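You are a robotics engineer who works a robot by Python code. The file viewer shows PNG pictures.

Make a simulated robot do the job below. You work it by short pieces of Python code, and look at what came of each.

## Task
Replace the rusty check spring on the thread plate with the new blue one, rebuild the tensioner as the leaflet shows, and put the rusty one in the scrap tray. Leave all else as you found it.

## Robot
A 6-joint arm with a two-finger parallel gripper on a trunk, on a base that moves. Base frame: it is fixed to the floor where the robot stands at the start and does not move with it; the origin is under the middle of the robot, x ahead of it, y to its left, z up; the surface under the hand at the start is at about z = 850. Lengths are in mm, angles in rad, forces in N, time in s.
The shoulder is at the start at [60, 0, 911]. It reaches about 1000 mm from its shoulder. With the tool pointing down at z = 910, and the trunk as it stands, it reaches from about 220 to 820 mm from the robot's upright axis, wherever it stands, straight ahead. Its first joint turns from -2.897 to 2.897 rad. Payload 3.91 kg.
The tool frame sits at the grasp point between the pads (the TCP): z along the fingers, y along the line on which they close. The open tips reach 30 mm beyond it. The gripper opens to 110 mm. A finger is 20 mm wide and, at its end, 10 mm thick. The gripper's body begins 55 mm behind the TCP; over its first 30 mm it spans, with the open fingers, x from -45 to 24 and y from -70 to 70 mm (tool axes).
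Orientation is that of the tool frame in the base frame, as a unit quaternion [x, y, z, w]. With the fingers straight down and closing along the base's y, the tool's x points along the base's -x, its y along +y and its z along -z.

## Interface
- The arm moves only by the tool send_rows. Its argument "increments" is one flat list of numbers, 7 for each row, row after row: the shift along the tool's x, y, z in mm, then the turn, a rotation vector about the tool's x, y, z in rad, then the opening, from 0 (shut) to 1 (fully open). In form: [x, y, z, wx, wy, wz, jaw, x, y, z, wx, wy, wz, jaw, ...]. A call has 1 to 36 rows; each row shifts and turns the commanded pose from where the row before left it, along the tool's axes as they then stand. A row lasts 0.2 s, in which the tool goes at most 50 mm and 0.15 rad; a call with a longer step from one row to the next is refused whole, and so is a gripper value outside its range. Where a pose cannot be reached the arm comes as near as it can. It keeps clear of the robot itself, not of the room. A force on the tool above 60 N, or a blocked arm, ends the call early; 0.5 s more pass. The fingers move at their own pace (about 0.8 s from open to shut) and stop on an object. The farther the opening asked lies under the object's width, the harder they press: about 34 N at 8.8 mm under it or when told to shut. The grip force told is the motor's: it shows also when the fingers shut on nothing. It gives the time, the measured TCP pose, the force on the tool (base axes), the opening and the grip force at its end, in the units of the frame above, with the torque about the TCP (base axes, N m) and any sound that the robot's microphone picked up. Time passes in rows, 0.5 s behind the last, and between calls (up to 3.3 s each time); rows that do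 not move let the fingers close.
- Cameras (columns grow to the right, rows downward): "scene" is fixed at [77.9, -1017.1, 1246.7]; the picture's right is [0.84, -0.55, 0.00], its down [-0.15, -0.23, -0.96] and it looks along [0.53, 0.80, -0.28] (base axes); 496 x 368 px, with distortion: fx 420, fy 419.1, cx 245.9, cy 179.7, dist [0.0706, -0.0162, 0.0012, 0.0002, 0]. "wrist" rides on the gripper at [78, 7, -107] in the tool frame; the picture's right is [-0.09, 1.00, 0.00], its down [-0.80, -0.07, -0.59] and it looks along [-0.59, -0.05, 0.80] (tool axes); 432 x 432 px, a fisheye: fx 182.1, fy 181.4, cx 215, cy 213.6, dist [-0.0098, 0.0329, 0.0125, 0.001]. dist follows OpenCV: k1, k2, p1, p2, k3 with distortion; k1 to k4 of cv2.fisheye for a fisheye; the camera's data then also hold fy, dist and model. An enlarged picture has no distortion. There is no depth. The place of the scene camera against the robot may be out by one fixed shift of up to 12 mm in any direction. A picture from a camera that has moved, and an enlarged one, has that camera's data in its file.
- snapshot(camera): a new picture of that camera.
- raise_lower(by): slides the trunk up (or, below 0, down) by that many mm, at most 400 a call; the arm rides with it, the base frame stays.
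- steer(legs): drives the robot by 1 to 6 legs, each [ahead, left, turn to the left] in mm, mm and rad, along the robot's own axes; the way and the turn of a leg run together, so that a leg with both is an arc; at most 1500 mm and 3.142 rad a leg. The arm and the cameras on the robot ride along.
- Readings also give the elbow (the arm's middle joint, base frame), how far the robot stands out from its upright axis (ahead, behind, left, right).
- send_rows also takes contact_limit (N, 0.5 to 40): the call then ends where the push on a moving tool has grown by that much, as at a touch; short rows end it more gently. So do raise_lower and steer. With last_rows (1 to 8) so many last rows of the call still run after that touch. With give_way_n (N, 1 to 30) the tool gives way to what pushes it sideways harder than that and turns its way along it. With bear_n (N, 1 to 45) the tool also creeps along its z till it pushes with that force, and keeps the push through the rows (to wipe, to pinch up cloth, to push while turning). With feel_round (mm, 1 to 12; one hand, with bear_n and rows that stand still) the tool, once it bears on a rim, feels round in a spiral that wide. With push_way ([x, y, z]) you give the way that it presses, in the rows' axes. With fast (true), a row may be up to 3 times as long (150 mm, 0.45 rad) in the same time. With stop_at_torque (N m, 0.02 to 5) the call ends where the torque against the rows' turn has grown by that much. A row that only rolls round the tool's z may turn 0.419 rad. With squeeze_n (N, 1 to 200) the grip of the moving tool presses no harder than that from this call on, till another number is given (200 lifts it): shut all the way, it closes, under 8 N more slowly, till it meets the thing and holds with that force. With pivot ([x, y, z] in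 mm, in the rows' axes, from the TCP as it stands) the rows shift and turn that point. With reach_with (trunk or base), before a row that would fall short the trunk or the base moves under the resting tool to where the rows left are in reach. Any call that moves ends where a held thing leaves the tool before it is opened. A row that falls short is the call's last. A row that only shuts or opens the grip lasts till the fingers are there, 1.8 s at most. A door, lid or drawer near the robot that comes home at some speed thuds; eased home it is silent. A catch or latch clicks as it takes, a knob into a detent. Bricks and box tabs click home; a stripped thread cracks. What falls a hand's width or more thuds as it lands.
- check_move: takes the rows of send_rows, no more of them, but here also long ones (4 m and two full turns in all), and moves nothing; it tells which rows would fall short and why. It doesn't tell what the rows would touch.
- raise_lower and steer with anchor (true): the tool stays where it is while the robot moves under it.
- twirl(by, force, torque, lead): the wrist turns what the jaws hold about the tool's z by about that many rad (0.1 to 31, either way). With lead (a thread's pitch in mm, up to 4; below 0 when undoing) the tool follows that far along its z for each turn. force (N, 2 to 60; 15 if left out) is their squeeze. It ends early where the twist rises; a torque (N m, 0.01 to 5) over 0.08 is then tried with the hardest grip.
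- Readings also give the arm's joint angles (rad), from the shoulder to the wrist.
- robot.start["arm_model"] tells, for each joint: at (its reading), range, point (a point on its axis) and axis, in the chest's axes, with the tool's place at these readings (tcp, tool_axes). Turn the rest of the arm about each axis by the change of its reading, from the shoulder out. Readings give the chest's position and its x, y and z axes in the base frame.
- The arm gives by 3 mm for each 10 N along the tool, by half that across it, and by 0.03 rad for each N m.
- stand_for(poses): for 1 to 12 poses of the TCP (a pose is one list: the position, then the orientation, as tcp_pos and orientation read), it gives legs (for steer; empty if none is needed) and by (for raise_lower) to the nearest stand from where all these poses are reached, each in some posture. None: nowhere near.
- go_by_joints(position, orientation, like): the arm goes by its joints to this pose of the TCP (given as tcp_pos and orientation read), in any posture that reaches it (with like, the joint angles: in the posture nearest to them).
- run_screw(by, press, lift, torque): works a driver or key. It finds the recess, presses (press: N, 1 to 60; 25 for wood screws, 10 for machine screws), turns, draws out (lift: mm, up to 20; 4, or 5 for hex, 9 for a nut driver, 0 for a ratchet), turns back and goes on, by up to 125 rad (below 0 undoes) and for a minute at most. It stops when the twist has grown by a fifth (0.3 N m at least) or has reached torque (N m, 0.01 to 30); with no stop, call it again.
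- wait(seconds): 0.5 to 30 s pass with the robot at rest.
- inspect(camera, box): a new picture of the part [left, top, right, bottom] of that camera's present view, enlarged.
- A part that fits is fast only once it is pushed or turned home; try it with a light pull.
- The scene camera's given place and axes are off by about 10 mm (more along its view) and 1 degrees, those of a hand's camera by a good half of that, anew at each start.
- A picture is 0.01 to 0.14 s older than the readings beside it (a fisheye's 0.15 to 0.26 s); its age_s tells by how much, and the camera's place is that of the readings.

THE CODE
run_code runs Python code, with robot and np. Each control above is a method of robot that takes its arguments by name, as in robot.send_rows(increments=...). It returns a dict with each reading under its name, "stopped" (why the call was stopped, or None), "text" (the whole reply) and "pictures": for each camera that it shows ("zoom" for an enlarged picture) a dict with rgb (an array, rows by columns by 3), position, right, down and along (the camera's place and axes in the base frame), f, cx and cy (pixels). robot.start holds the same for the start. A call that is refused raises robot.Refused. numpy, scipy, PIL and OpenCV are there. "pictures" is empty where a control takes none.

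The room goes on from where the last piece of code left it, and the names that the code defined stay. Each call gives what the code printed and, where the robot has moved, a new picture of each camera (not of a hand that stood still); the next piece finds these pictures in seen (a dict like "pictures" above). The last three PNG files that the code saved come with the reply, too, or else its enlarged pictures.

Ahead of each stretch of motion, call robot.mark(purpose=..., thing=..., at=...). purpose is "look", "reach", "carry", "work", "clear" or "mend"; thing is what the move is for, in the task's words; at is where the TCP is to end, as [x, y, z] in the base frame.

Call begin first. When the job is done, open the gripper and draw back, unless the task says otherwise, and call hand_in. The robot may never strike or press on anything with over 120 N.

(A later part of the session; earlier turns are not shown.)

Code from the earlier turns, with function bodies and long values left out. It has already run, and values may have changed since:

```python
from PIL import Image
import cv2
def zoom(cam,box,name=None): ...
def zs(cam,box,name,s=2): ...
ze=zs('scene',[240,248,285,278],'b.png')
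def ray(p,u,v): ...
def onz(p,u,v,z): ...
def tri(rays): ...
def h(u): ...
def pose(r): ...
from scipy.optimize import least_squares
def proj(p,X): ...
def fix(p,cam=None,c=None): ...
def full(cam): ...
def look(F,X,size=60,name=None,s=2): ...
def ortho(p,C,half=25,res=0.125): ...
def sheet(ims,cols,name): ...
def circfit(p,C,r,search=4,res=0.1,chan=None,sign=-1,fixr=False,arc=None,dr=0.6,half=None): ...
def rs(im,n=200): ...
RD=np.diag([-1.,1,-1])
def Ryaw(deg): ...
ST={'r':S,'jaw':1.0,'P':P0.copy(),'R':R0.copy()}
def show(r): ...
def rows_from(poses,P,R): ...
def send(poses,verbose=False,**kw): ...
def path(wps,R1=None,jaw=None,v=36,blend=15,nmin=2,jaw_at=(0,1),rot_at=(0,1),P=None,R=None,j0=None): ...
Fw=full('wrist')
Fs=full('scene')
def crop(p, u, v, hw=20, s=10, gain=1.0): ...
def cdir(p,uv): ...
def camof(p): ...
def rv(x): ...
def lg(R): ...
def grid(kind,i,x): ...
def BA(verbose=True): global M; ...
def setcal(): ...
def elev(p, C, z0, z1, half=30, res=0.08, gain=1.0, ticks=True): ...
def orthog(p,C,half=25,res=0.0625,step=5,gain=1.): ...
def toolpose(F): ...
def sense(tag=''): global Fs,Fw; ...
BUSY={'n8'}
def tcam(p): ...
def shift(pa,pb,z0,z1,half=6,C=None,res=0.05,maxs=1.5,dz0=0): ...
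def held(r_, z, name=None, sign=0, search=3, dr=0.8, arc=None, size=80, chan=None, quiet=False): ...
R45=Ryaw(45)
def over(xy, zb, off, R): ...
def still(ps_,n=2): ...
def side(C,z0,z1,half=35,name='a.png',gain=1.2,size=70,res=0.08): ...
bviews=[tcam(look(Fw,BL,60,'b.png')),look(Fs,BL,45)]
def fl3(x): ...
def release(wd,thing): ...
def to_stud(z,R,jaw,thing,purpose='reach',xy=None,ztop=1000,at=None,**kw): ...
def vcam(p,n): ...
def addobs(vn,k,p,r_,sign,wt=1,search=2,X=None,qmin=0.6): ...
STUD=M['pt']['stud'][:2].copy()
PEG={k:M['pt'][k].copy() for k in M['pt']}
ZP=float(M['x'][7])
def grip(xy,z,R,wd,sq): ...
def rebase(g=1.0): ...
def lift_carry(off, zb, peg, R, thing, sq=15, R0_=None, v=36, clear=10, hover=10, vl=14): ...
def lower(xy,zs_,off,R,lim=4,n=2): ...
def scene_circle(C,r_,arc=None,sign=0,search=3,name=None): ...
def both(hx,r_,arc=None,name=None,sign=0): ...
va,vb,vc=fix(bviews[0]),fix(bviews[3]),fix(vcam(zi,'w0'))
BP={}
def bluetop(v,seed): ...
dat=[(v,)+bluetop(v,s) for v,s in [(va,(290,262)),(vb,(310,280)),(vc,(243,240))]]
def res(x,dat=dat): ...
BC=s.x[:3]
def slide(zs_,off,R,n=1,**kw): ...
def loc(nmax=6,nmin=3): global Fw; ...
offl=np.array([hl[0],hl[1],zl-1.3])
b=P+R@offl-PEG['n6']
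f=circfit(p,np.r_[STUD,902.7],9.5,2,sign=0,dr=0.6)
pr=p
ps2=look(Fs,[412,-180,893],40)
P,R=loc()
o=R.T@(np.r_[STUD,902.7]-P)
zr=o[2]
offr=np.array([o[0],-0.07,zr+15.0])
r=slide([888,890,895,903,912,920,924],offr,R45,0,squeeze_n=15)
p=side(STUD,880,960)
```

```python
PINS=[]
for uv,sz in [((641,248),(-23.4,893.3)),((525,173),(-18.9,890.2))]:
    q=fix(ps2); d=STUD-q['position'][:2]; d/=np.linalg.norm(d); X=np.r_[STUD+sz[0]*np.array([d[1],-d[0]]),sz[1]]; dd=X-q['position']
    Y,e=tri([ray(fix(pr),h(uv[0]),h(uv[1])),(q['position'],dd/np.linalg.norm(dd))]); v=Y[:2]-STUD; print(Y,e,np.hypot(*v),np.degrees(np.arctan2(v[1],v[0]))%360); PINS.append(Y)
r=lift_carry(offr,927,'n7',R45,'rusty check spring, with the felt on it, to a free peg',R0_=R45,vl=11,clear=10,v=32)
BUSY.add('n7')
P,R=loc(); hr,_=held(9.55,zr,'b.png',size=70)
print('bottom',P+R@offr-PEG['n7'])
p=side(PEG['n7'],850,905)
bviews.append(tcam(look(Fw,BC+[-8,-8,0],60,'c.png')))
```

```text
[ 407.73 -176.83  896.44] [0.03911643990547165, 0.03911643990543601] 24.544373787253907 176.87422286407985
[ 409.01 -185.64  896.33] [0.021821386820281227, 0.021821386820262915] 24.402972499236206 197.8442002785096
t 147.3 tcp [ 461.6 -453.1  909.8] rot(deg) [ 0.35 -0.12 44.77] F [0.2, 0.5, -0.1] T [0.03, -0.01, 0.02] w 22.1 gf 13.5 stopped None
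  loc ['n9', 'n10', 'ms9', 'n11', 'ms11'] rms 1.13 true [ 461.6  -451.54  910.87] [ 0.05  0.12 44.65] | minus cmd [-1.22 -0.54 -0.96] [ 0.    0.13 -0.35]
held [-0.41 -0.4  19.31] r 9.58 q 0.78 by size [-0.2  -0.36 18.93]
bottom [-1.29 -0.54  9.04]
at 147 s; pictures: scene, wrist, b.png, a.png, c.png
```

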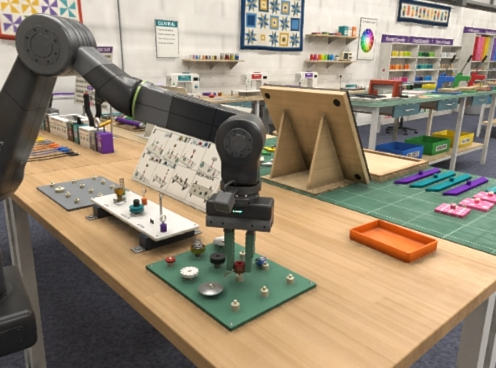

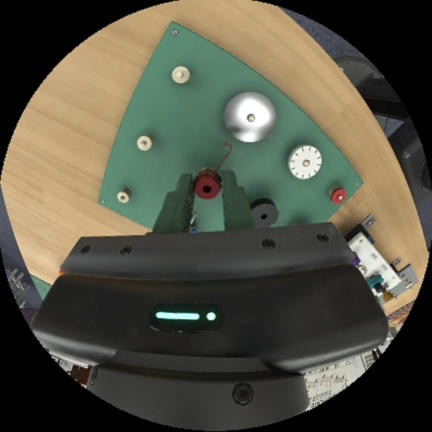

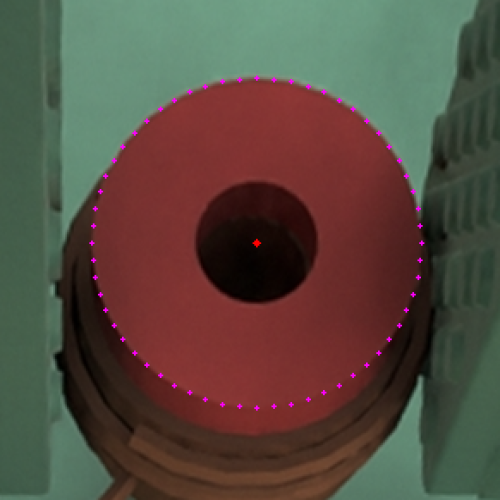

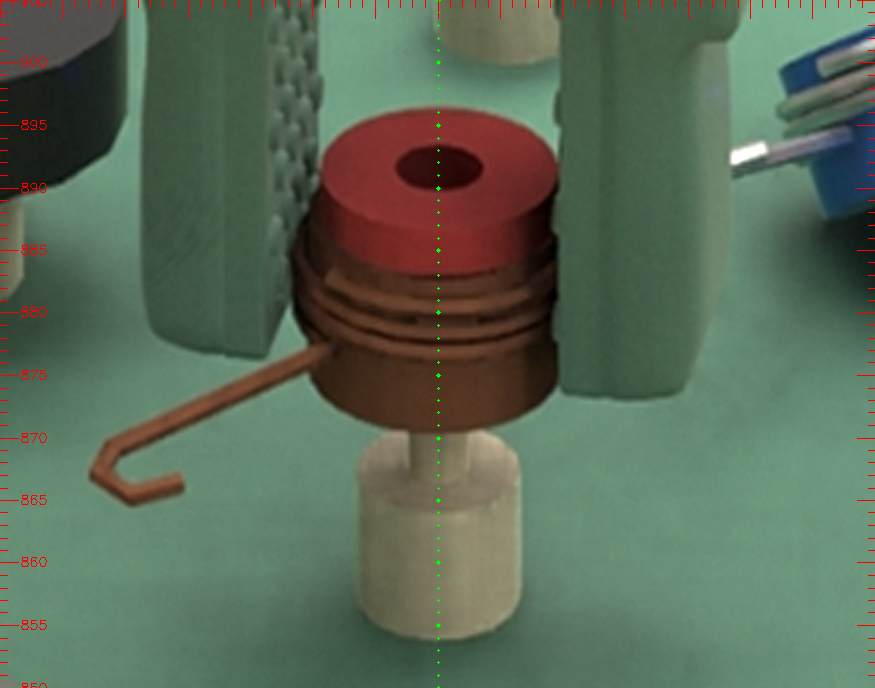

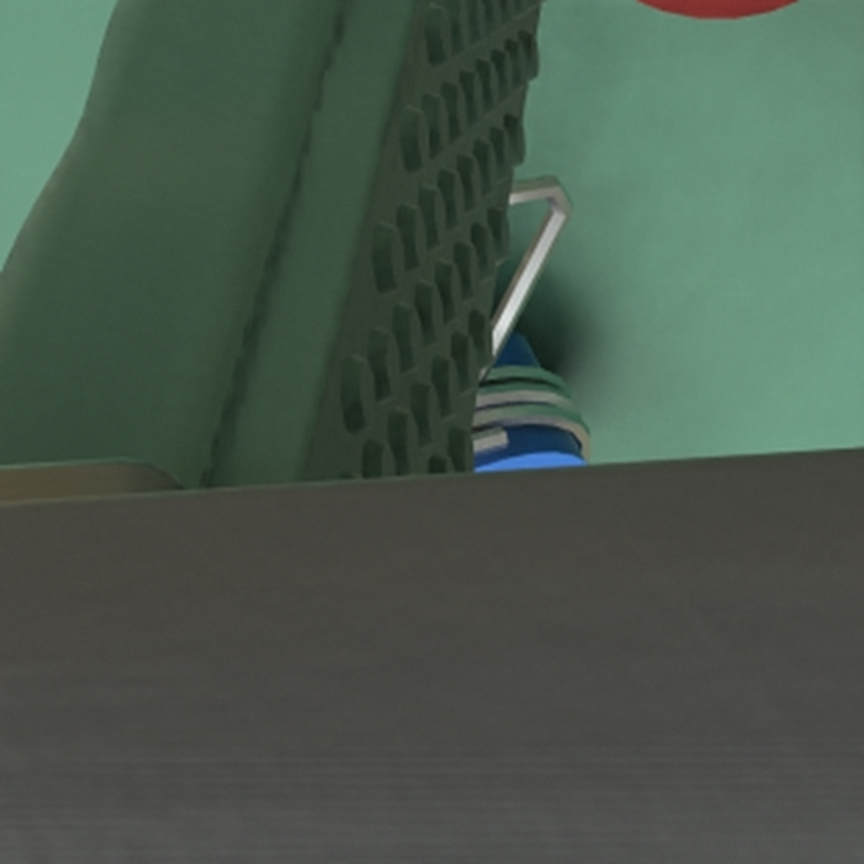

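```python
rebase(0.7)
r=lower(PEG['n7'],ZP+np.array([8.6,6.5,3.5,1,-0.3]),offr,R45,lim=3)
P,R=loc()
b=P+R@offr-PEG['n7']; print('bottom',b, r.get('mean force'))
p=side(PEG['n7'],850,905)
vd=fix(bviews[4])
dat2=dat[:2]+[(vd,)+bluetop(vd,(335,320))]
def resb(x):
    n=np.array([x[3],x[4],1.]);n/=np.linalg.norm(n);e=[]
    for v,co,ci in dat2:
        for c,r_ in ((co,x[5]),(ci,x[6])):
            d=((c[:,:1]-v['cx'])/v['f'])*v['right']+((c[:,1:]-v['cy'])/v['f'])*v['down']+v['along']
            X=v['position']+d*(((x[:3]-v['position'])@n)/(d@n))[:,None]
            e.append(np.linalg.norm(X-x[:3],axis=1)-r_)
    return np.concatenate(e)
s=least_squares(resb,[*BC,0,0.7,10,3.6],loss='cauchy',f_scale=0.15)
BC=s.x[:3]; BN=np.array([s.x[3],s.x[4],1]);BN/=np.linalg.norm(BN)
print(BC,BN,'tilt',np.degrees(np.arccos(BN[2])),'az',np.degrees(np.arctan2(BN[1],BN[0])),s.x[5:],np.median(abs(s.fun)))
BP['b1'],e=tri([ray(va,h(502),h(203)),ray(vb,h(402),h(144)),ray(vd,h(490),h(188))]); print(BP['b1'],e)
a=BP['b1']-BC; BA_=a-(a@BN)*BN; BA_/=np.linalg.norm(BA_); BB=np.cross(BN,BA_)
def bluegrasp(ang):
    y=np.cos(np.radians(ang))*BA_-np.sin(np.radians(ang))*BB; z=-BN; return np.array([np.cross(y,z),y,z]).T
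for ang in (25,35,42,46,50):
    Rg=bluegrasp(ang)
    for dep in (5,6,7):
        T=BC-BN*dep+BN*30
        zmin=min((T+Rg@[sx*10,sy*(14.5+10),30])[2] for sx in(-1,1) for sy in(-1,1))
        print(ang,dep,round(zmin,1),end=' | ')
    print()
pb=look(Fs,BC,40); im=cv2.resize(pb['rgb'],None,fx=2,fy=2,interpolation=cv2.INTER_CUBIC)
for dz in (0,11.4):
    for t in np.linspace(0,6.28,40):
        u,v=proj(fix(pb),BC-BN*dz+10.1*(np.cos(t)*BA_+np.sin(t)*BB))[0]; cv2.circle(im,(int(2*u+1),int(2*v+1)),1,(255,0,0),-1)
Image.fromarray(im).save('b.png')
```

```text
t 148.9 tcp [ 461.8 -450.8  902.2] rot(deg) [ 0.24 -0.12 45.18] F [0.2, 0.6, 1.2] T [-0.03, -0.02, 0.01] w 22.1 gf 12.9 stopped None
  loc ['n9', 'n10', 'ms9', 'n11', 'ms11'] rms 1.29 true [ 462.77 -451.16  901.43] [ 0.1   0.15 45.13] | minus cmd [-0.05 -0.16 -0.1 ] [0.03 0.18 0.13]
bottom [-0.16 -0.14 -0.4 ] [0.36, 0.03, 1.21]
[ 527.35 -423.85  874.1 ] [0.02 0.58 0.81] tilt 35.46797483541102 az 88.00237161767421 [10.03  3.7 ] 0.07283625600513322
[ 496.69 -437.21  876.27] [0.07679408258862654, 0.13432692036475458, 0.11122419416792435]
25 5 863.8 | 25 6 863.0 | 25 7 862.2 | 
35 5 861.5 | 35 6 860.7 | 35 7 859.8 | 
42 5 860.0 | 42 6 859.2 | 42 7 858.3 | 
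46 5 859.2 | 46 6 858.4 | 46 7 857.6 | 
50 5 858.5 | 50 6 857.6 | 50 7 856.8 |
at 149 s; pictures: scene, wrist, a.png, b.png
```

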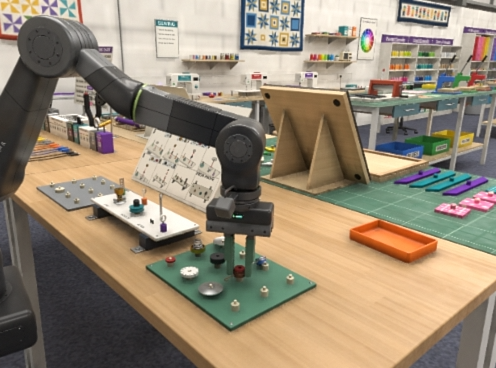

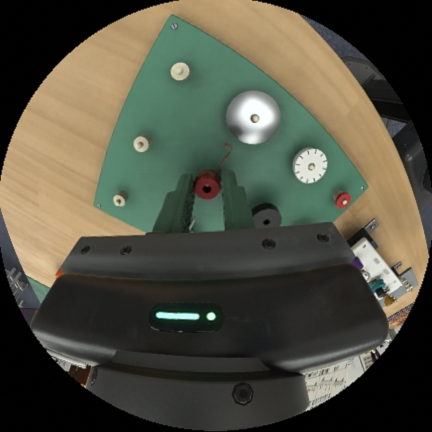

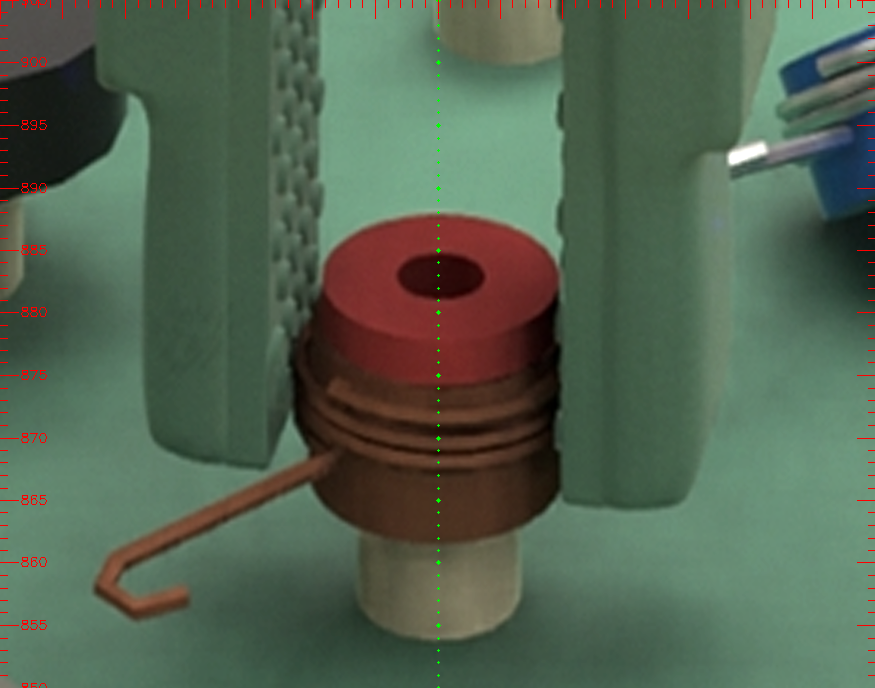

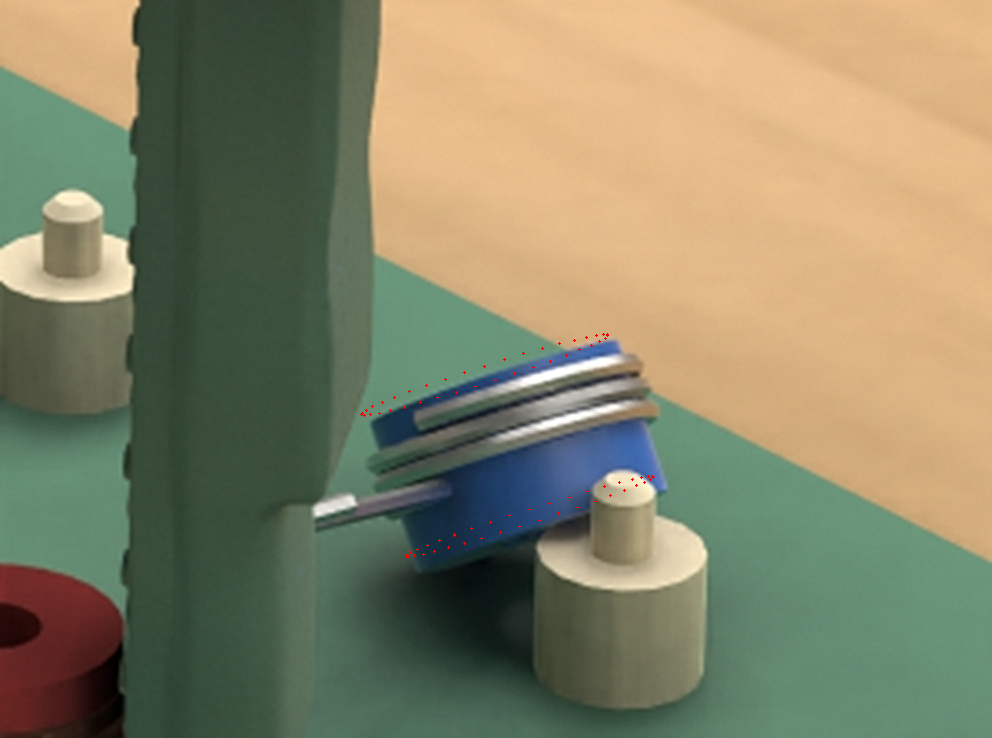

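```python
ims=[elev(p_,BC,855,890,22,0.08) for p_ in (ze,bviews[1],pb)]
print(shift(ze,pb,868,880,9,C=BC),shift(ze,pb,845,865,6,C=PEG['n8']))
X=PEG['n8']; f=circfit(pb,X,6.47,3); print(f['X']-X,f['q'])
out=[]
for v,co,ci in dat2:
    im=cv2.resize(v['rgb'],None,fx=3,fy=3,interpolation=cv2.INTER_CUBIC)
    for r_ in (10.03,3.55):
        for t in np.linspace(0,6.28,40):
            u,w_=proj(v,BC+r_*(np.cos(t)*BA_+np.sin(t)*BB))[0]; cv2.circle(im,(int(3*u+1.5),int(3*w_+1.5)),1,(255,0,0),-1)
    for t in np.linspace(0,6.28,30):
        u,w_=proj(v,X+6.47*np.array([np.cos(t),np.sin(t),0]))[0]; cv2.circle(im,(int(3*u+1.5),int(3*w_+1.5)),1,(255,0,0),-1)
    u,w_=(proj(v,BC*0.7+X*0.3)[0]*3).astype(int); out.append(rs(np.pad(im,((400,400),(400,400),(0,0)))[w_:w_+800,u:u+800],450))
sheet(out,3,'a.png'); sheet(ims,2,'b.png')
```

```text
(0.3, 0.108, 0.935) (-1.0, 0.419, 0.115)
[ 0.12 -0.01  0.  ] 0.7333333333333333
at 149 s; pictures: a.png, b.png
```

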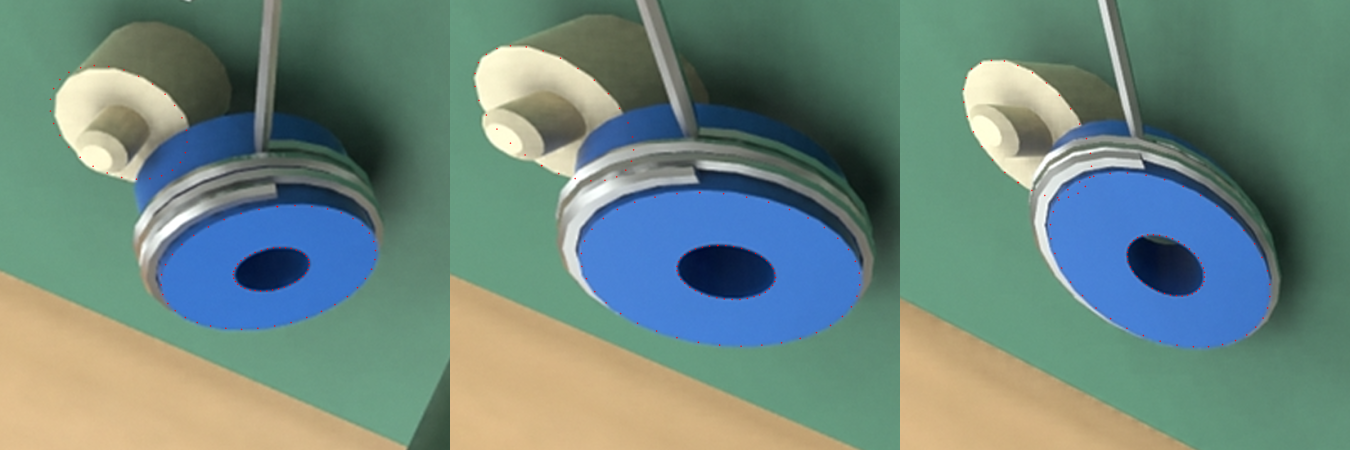

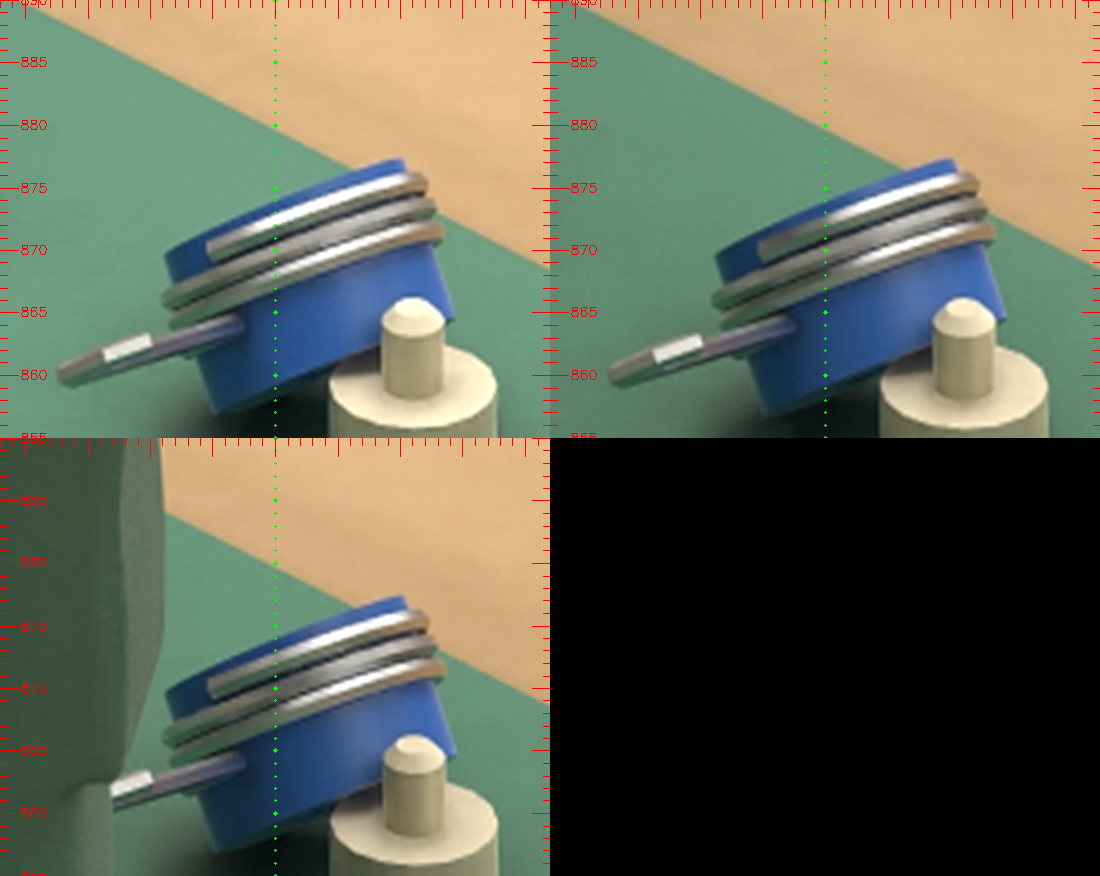

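```python
BC=np.array([527.85,-424.15,873.65])
RG=bluegrasp(45)
rebase(0.4)
ps_=path([ST['P']+[0,0,40],BC+BN*75,BC+BN*38],RG,jaw=29,v=24,blend=18,rot_at=(0.17,0.8),j0=32/110)
c=robot.check_move(increments=rows_from(ps_+[(BC+BN*24,RG,0.26)],ST['P'],ST['R'])); print(len(ps_),c['text'])
print(np.array([min((P_+R_@[sx*10,sy*26,30])[2] for sx in(-1,1) for sy in(-1,1)) for P_,R_,_ in ps_]))
T=BC+BN*24.3
print(np.array([T+RG@[x,y,-55] for x in(-45,24) for y in(-70,70)]))
```

```text
14 every row is in reach
[873.74 880.14 889.96 901.75 907.76 905.56 903.28 901.52 900.31 895.2  884.27 876.27 871.06 869.2 ]
[[ 611.53 -368.04  928.98]
 [ 482.99 -321.38  898.96]
 [ 584.23 -419.33  966.19]
 [ 455.69 -372.68  936.16]]
at 149 s; pictures: scene, wrist
```

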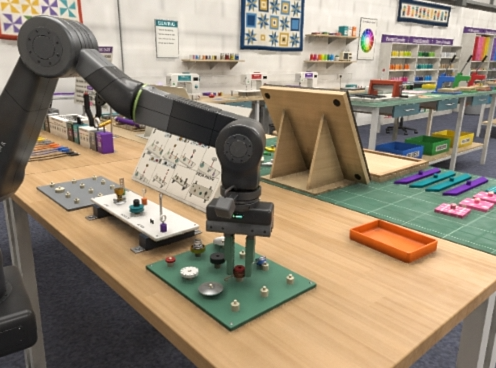

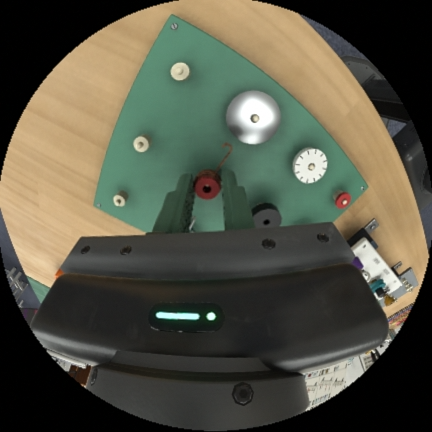

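```python
release(32,'rusty check spring')
robot.mark(purpose='reach',thing='new blue check spring',at=fl3(BC+BN*24.3))
r=send(still(ps_))
P,R=loc(nmin=2)
print('blue top in tool',R.T@(BC-P),'axis in tool',R.T@BN,'arm',R.T@BA_)
hb,hb2=held(10.03,38,'b.png',size=70,search=5)
p=side(BC,845,915,45,res=0.1)
p=look(Fw,BC,90,'c.png')
```

```text
t 150.0 tcp [ 463.3 -451.1  900.4] rot(deg) [ 0.24 -0.12 45.18] F [0.0, -0.9, 0.1] T [0.01, -0.03, -0.01] w 32.0 gf 0.1 stopped None
t 154.0 tcp [ 528.4 -402.7  904.9] rot(deg) [-30.36  21.51  63.92] F [-0.4, 0.0, 0.2] T [0.0, 0.01, 0.01] w 29.1 gf 0.2 stopped None
  loc ['n11', 'n10', 'n9', 'ms11'] rms 0.75 true [ 529.59 -401.93  904.06] [-30.4   21.43  63.88] | minus cmd [ 0.97  0.19 -0.54] [ 0.24 -0.06 -0.23]
blue top in tool [ 0.95  0.6  37.69] axis in tool [-0.  0. -1.] arm [ 0.71  0.7  -0.  ]
held [ 1.13  0.71 38.  ] r 10.43 q 0.63 by size [ 3.68  1.1  32.49]
at 154 s; pictures: scene, wrist, b.png, a.png, c.png
```

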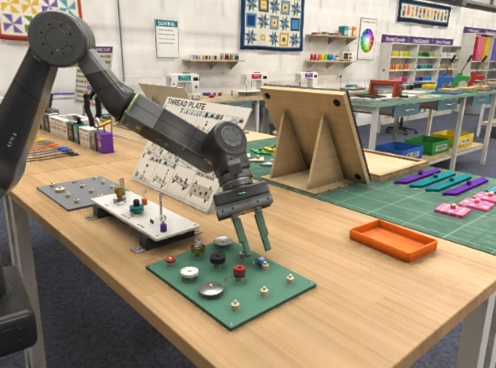

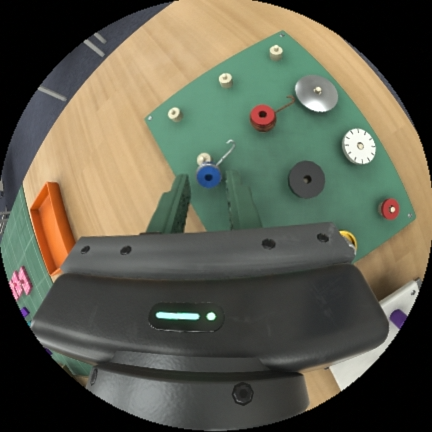

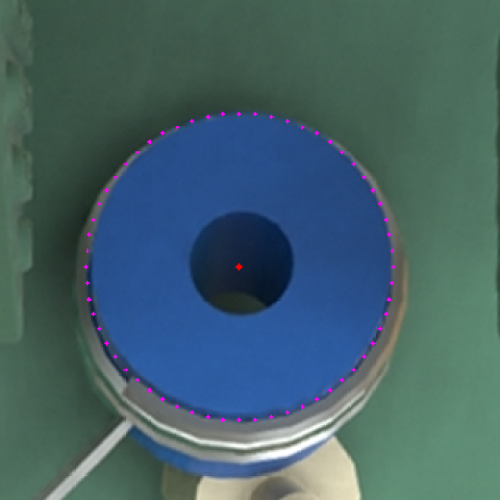

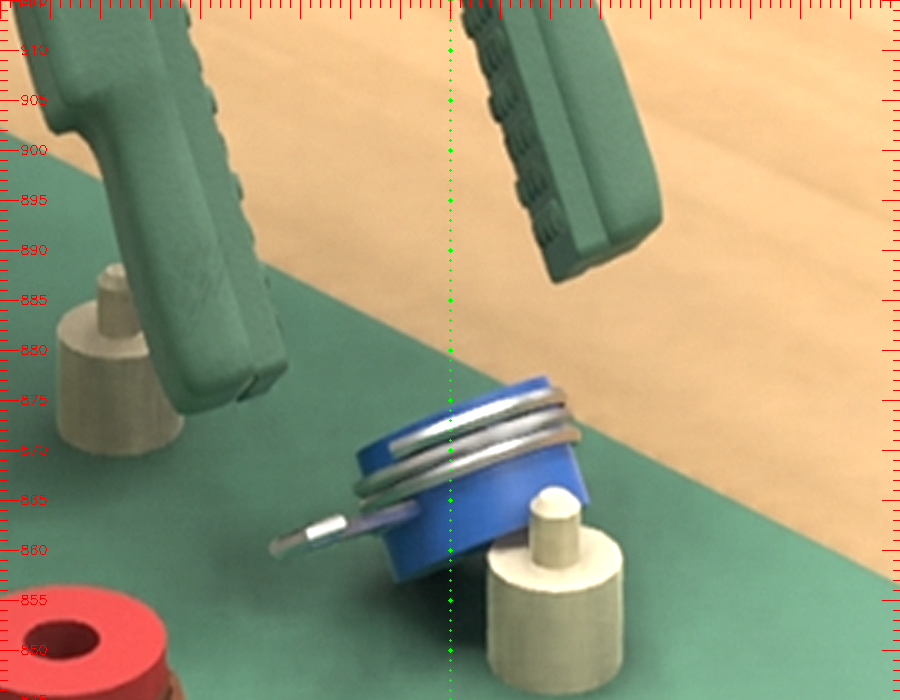

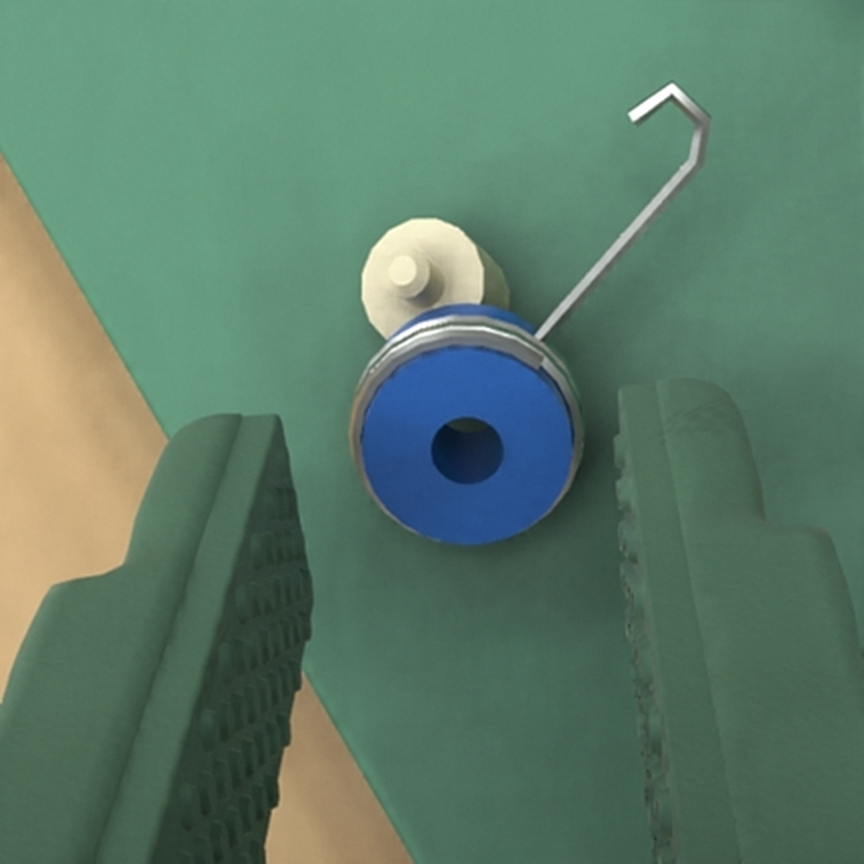

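```python
hb,_=held(3.52,37.7,size=60,dr=0.4)
rebase(0.75)
TG=BC-RG@np.array([0.3,0,24.2])
r=send(still([(TG+BN*d,RG,29/110) for d in (12,8,4,1.3,0)]),contact_limit=3)
P,R=loc(nmin=2)
o=R.T@(BC-P); print('blue top in tool',o,r.get('mean force'))
hb,_=held(3.52,o[2],size=60,dr=0.4)
p=side(BC,845,905,35)
p=look(Fw,BC,90,'c.png')
```

```text
held [ 1.06  0.58 37.7 ] r 3.51 q 1.00 by size [ 0.83  0.54 38.2 ]
t 155.5 tcp [ 527.8 -409.9  892.8] rot(deg) [-30.88  21.16  64.22] F [-0.1, -0.3, -0.1] T [-0.01, -0.02, -0.02] w 29.1 gf 0.1 stopped None
  loc ['n11', 'n10', 'n9', 'ms11'] rms 0.64 true [ 527.83 -409.47  893.66] [-30.92  21.18  64.17] | minus cmd [-0.63  0.43  0.46] [-0.02 -0.4   0.22]
blue top in tool [ 0.19 -0.44 24.82] [-0.26, -0.14, 0.18]
held [ 0.3  -0.51 24.82] r 3.51 q 1.00 by size [ 0.1  -0.54 25.21]
at 156 s; pictures: scene, wrist, a.png, c.png
```

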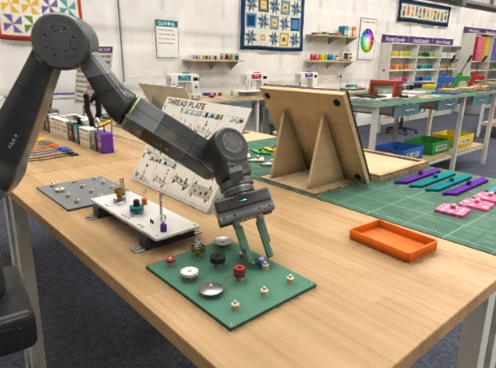

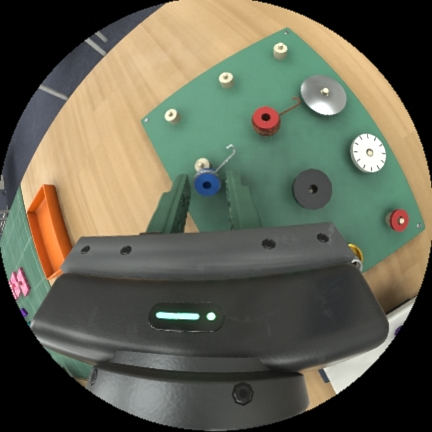

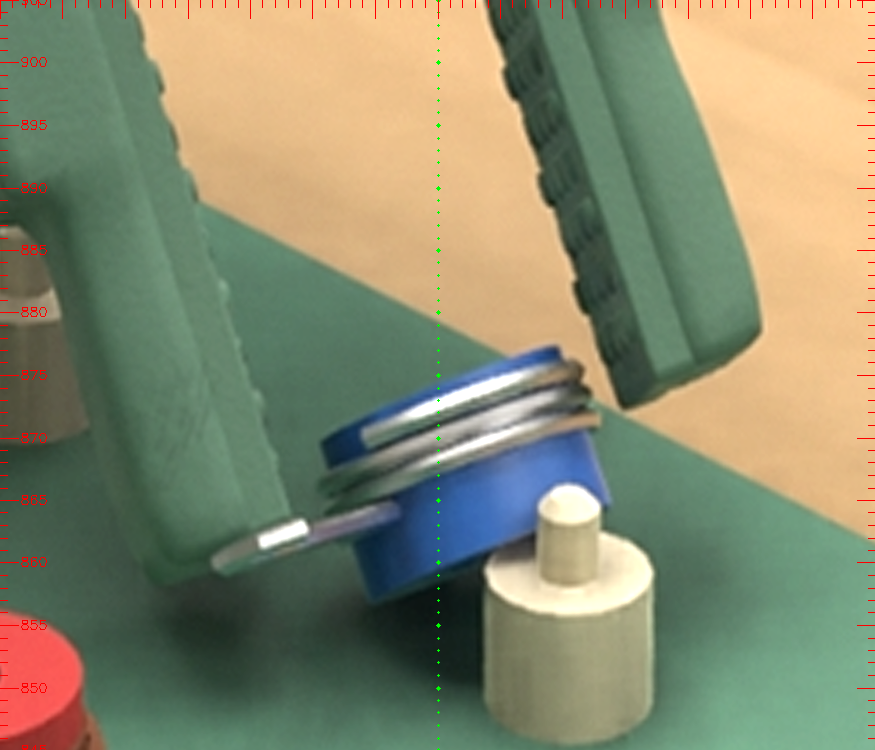

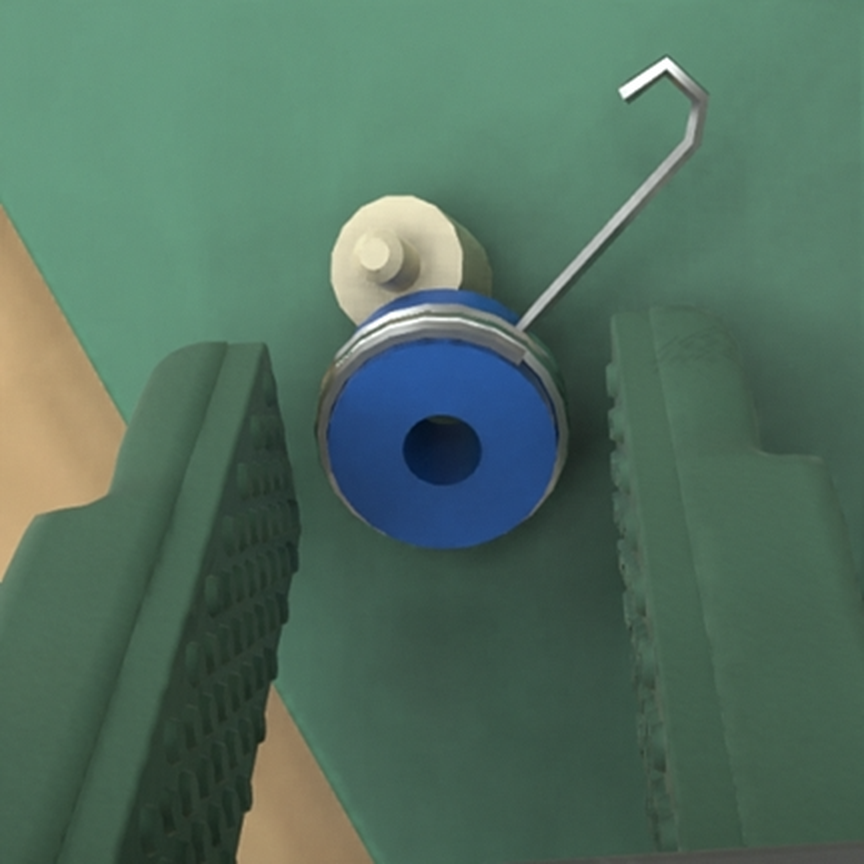

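```python
rebase(0.6)
TG=BC-RG@np.array([0.3,0,24.0])
r=send([(TG,RG,26/110),(TG,RG,0),(TG,RG,0),(TG,RG,0)],squeeze_n=7)
P,R=loc(nmin=2)
o=R.T@(BC-P); print('blue top in tool if unmoved',o,r.get('mean force'))
hb,_=held(3.52,o[2],size=60,dr=0.4)
p=side(BC,845,905,35)
p=look(Fw,BC,90,'c.png')
```

```text
t 157.0 tcp [ 528.7 -409.7  893. ] rot(deg) [-30.66  21.79  64.52] F [-0.3, 0.8, 0.2] T [0.0, 0.0, 0.02] w 22.2 gf 8.0 stopped None
  loc ['n11', 'n10', 'n9', 'ms11'] rms 0.81 true [ 528.1  -410.35  892.8 ] [-30.75  21.78  64.37] | minus cmd [-0.35 -0.34 -0.24] [-0.18  0.19  0.26]
blue top in tool if unmoved [-0.03 -0.23 23.6 ] [-0.18, -0.01, -0.38]
held [-0.1  -0.02 23.6 ] r 3.54 q 1.00 by size [ 0.21  0.02 23.02]
at 157 s; pictures: scene, wrist, a.png, c.png
```

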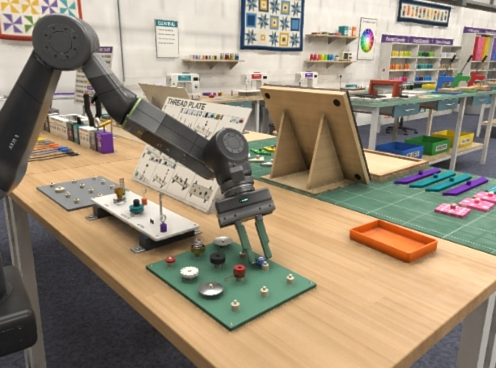

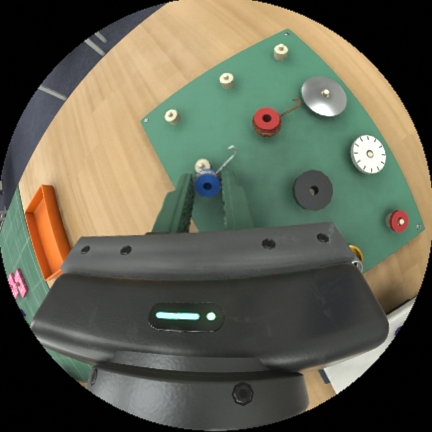

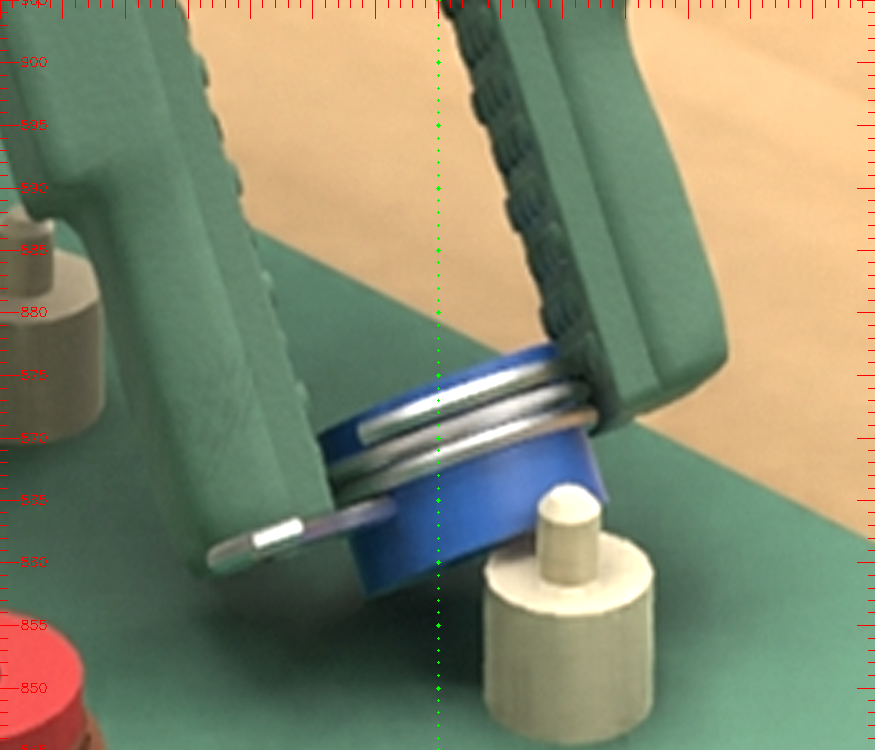

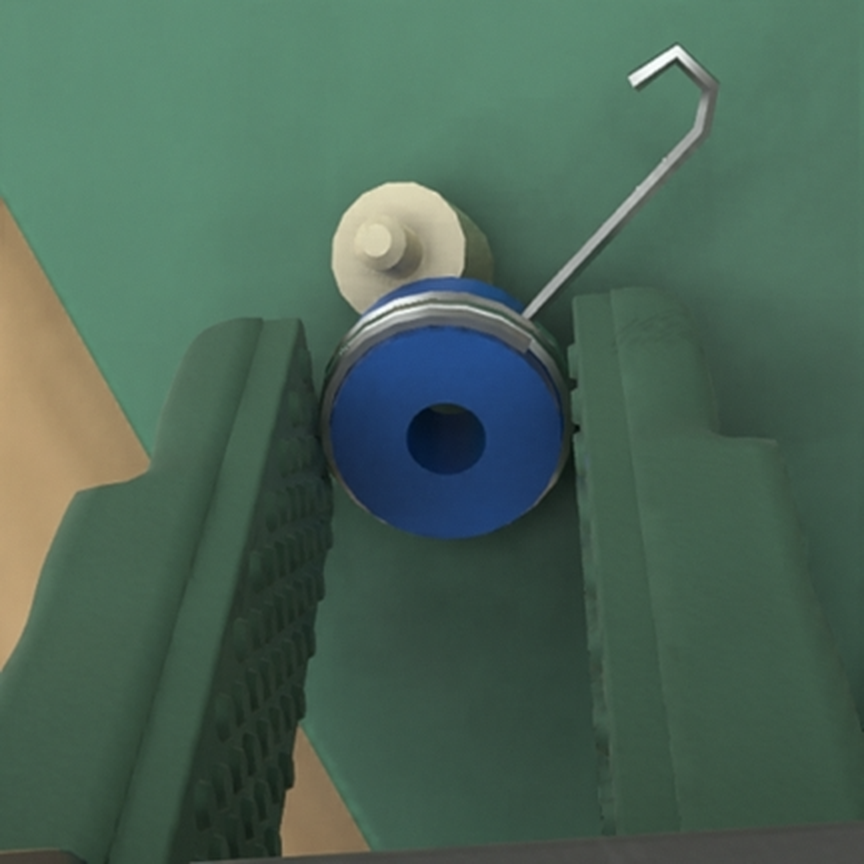

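```python
rebase(0.5)
offb=np.array([-0.05,-0.03,35.4]); RB=Ryaw(52.35)
robot.mark(purpose='carry',thing='new blue check spring onto the main stud',at=fl3(over(STUD,887.7,offb,RB)))
T=over(STUD+[0.3,-0.6],955,offb,RB); P=ST['P'].copy()
ps_=[(P,ST['R'],0)]+path([P+BN*15+[0,0,22],[T[0]+8,T[1]-20,T[2]+24],T+[0,0,14],T],RB,blend=20,rot_at=(0.08,0.8))
r=send(still(ps_),squeeze_n=20)
P,R=loc()
hb,_=held(3.52,23.6,size=60,dr=0.4)
t=both(hb,3.52,name='b.png')
def inhand(z,half=40,name='c.png',size=100,res=0.1):
    P,R=ST['T']; p=look(Fw,P+R@np.array([8,5,z]),size)
    q=dict(p); q['position']=RD@M['ttc']; q['right'],q['down'],q['along']=(RD@M['Rtc']).T; q['cam']='none'
    Image.fromarray(orthog(q,np.array([0,0,-z]),half,res)).save(name); return p
pwb=tcam(look(Fw,P+R@[10,8,28],80,'c.png'))
psb=side(STUD,935,985,40)
```

```text
t 161.0 tcp [ 431.9 -178.3  992. ] rot(deg) [ 0.12 -0.12 52.31] F [-0.1, 0.2, -0.4] T [0.0, -0.01, 0.04] w 22.0 gf 19.3 stopped None
  loc ['scr1', 'cap', 'scr2', 'ms0', 'ms2', 'n5'] rms 1.49 true [ 432.15 -177.67  991.66] [ 0.11 -0.13 52.37] | minus cmd [-0.34  1.12  1.26] [ 0.15 -0.07  0.02]
held [-0.   -0.06 23.6 ] r 3.53 q 0.97 by size [ 0.21 -0.03 23.19]
  both: world [ 432.5  -177.56  967.73] tool [-0.24 -0.22 23.93] gap 0.27 q 0.90
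at 161 s; pictures: scene, wrist, b.png, c.png, a.png
```

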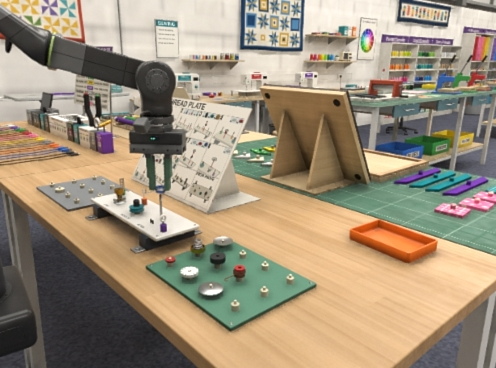

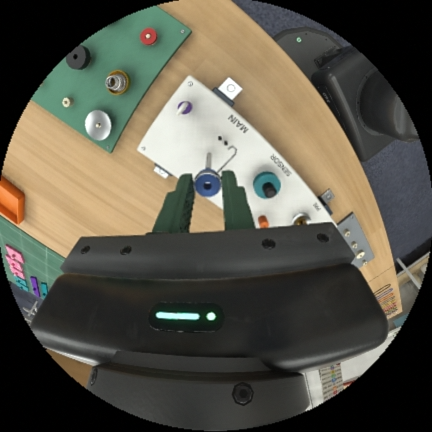

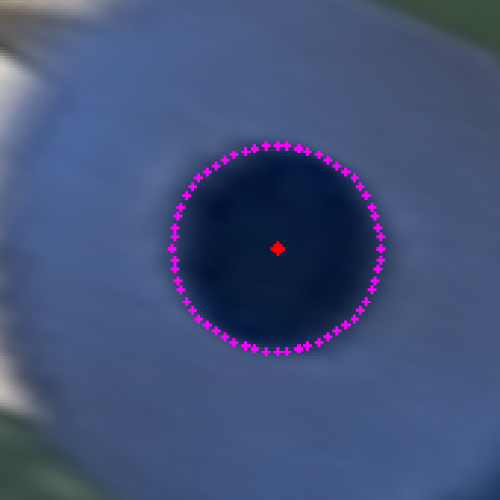

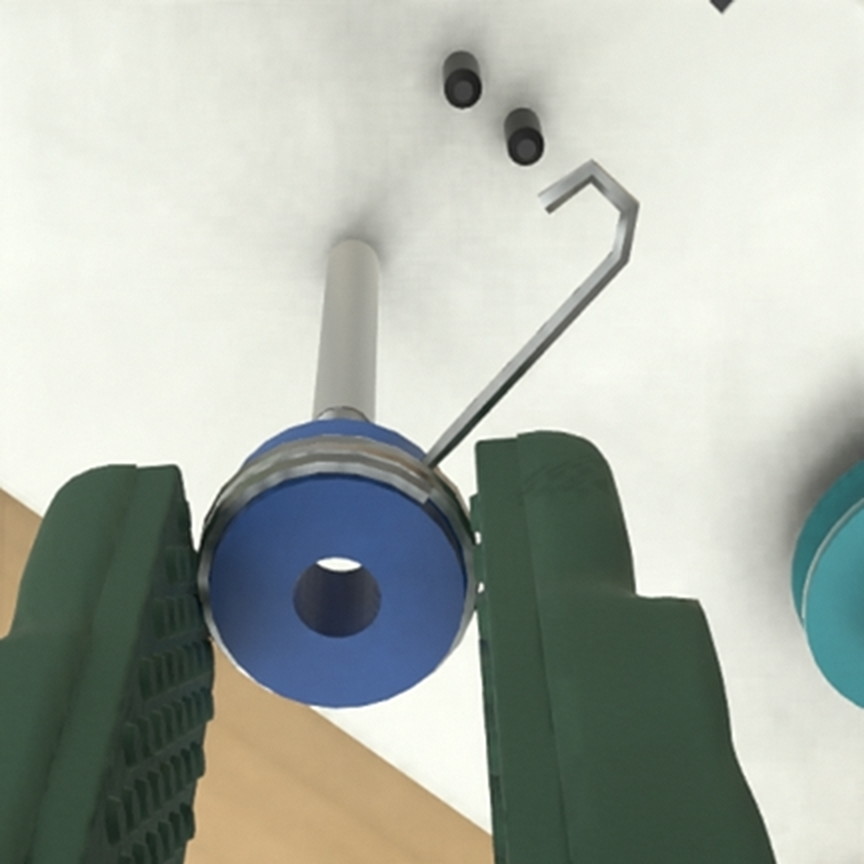

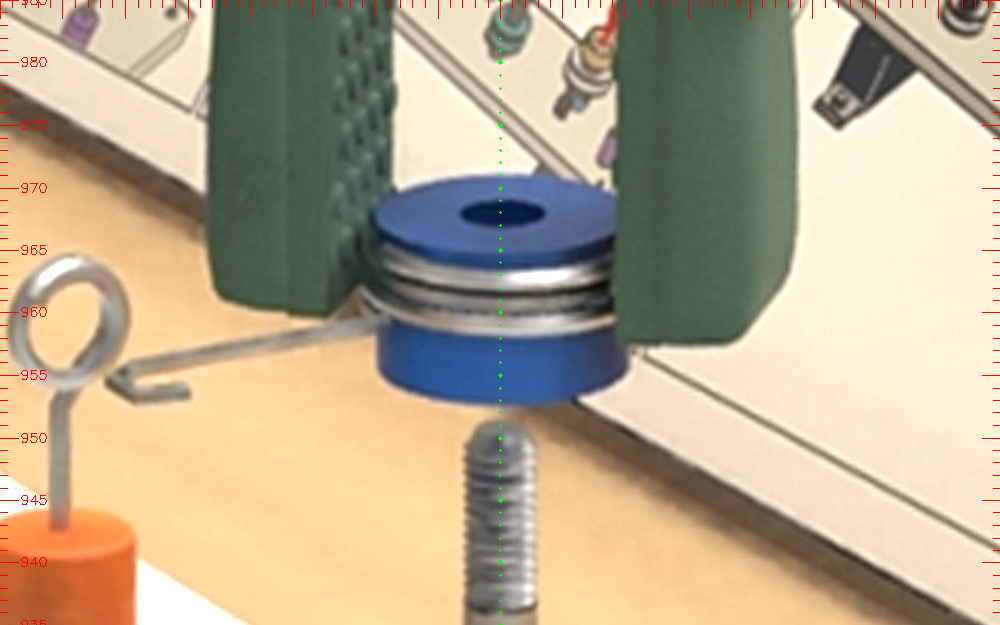

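```python
X=onz(fix(pwb),h(622),h(255),960.1); C=P+R@np.array([-0.1,-0.1,31.5]); v=X-C; az=np.degrees(np.arctan2(v[1],v[0]))%360; print(v,np.hypot(*v[:2]),az)
assert abs(az-187.35)<4
RB=Ryaw(52.37+187.35-az)
offb=np.array([-0.1,-0.12,35.8])
rebase(0.7)
r=lower(STUD,[953.5,951.5,949,945,940,935,930,925,920,915,910,905,900,896.5],offb,RB,lim=5)
P,R=loc(); print('bottom',P+R@offb-np.r_[STUD,0],r.get('mean force'))
p=tcam(look(Fw,P+R@[10,8,30],80))
Image.fromarray(orthog(p,np.r_[STUD,(P+R@[0,0,31.5])[2]],40,0.1)).save('b.png')
psb=side(STUD,878,925,40)
```

```text
[-32.96  -3.59  -0.06] 33.15034941618165 186.21463764948052
time_s: 163.1
tcp_pos: [432.1, -178.8, 971.5]
orientation: [-0.448, 0.894, 0.002, 0.001]
contact_force: [-0.7, 1.0, 0.0]
torque: [-0.03, 0.01, 0.02]
grip_width: 22.0
grasp_force: 18.8
joint angles: [0.29, 0.304, 0.0, 1.583, 0.003, 1.255, -1.222]
elbow: [138.0, -20.8, 1336.5]
joints allow a turn about the tool's z of: [4.189, -1.745]
trunk travel left (down, up): [-326.0, 214.0]
robot x, y, heading: [1.2, 3.3, -0.001]
stands out: [498.0, 280.0, 280.0, 280.0]
chest position: [0.8, -0.2, 910.8]
chest axes: [[1.0, 0.0, -0.0006], [0.0, 1.0, 0.0004], [0.0006, -0.0004, 1.0]]
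stopped in row 8: the force on the tool changed by as much as was asked; the commanded pose now lies on the row's line, as far along as the tool got
t 163.1 tcp [ 432.1 -178.8  971.5] rot(deg) [ 0.24 -0.12 53.23] F [-0.7, 1.0, 0.0] T [-0.03, 0.01, 0.02] w 22.0 gf 18.8 stopped stopped in row 8: the force on the tool changed by as much as was asked; the commanded pose now lies on the row's line, as far along as the tool got
  loc ['scr1', 'cap', 'scr2', 'ms0', 'ms2', 'n5'] rms 1.59 true [ 432.6  -178.46  971.83] [ 0.16 -0.13 53.36] | minus cmd [0.5  0.34 0.33] [-0.06 -0.04  0.13]
bottom [  0.54  -0.16 936.03] None
at 163 s; pictures: scene, wrist, b.png, a.png
```

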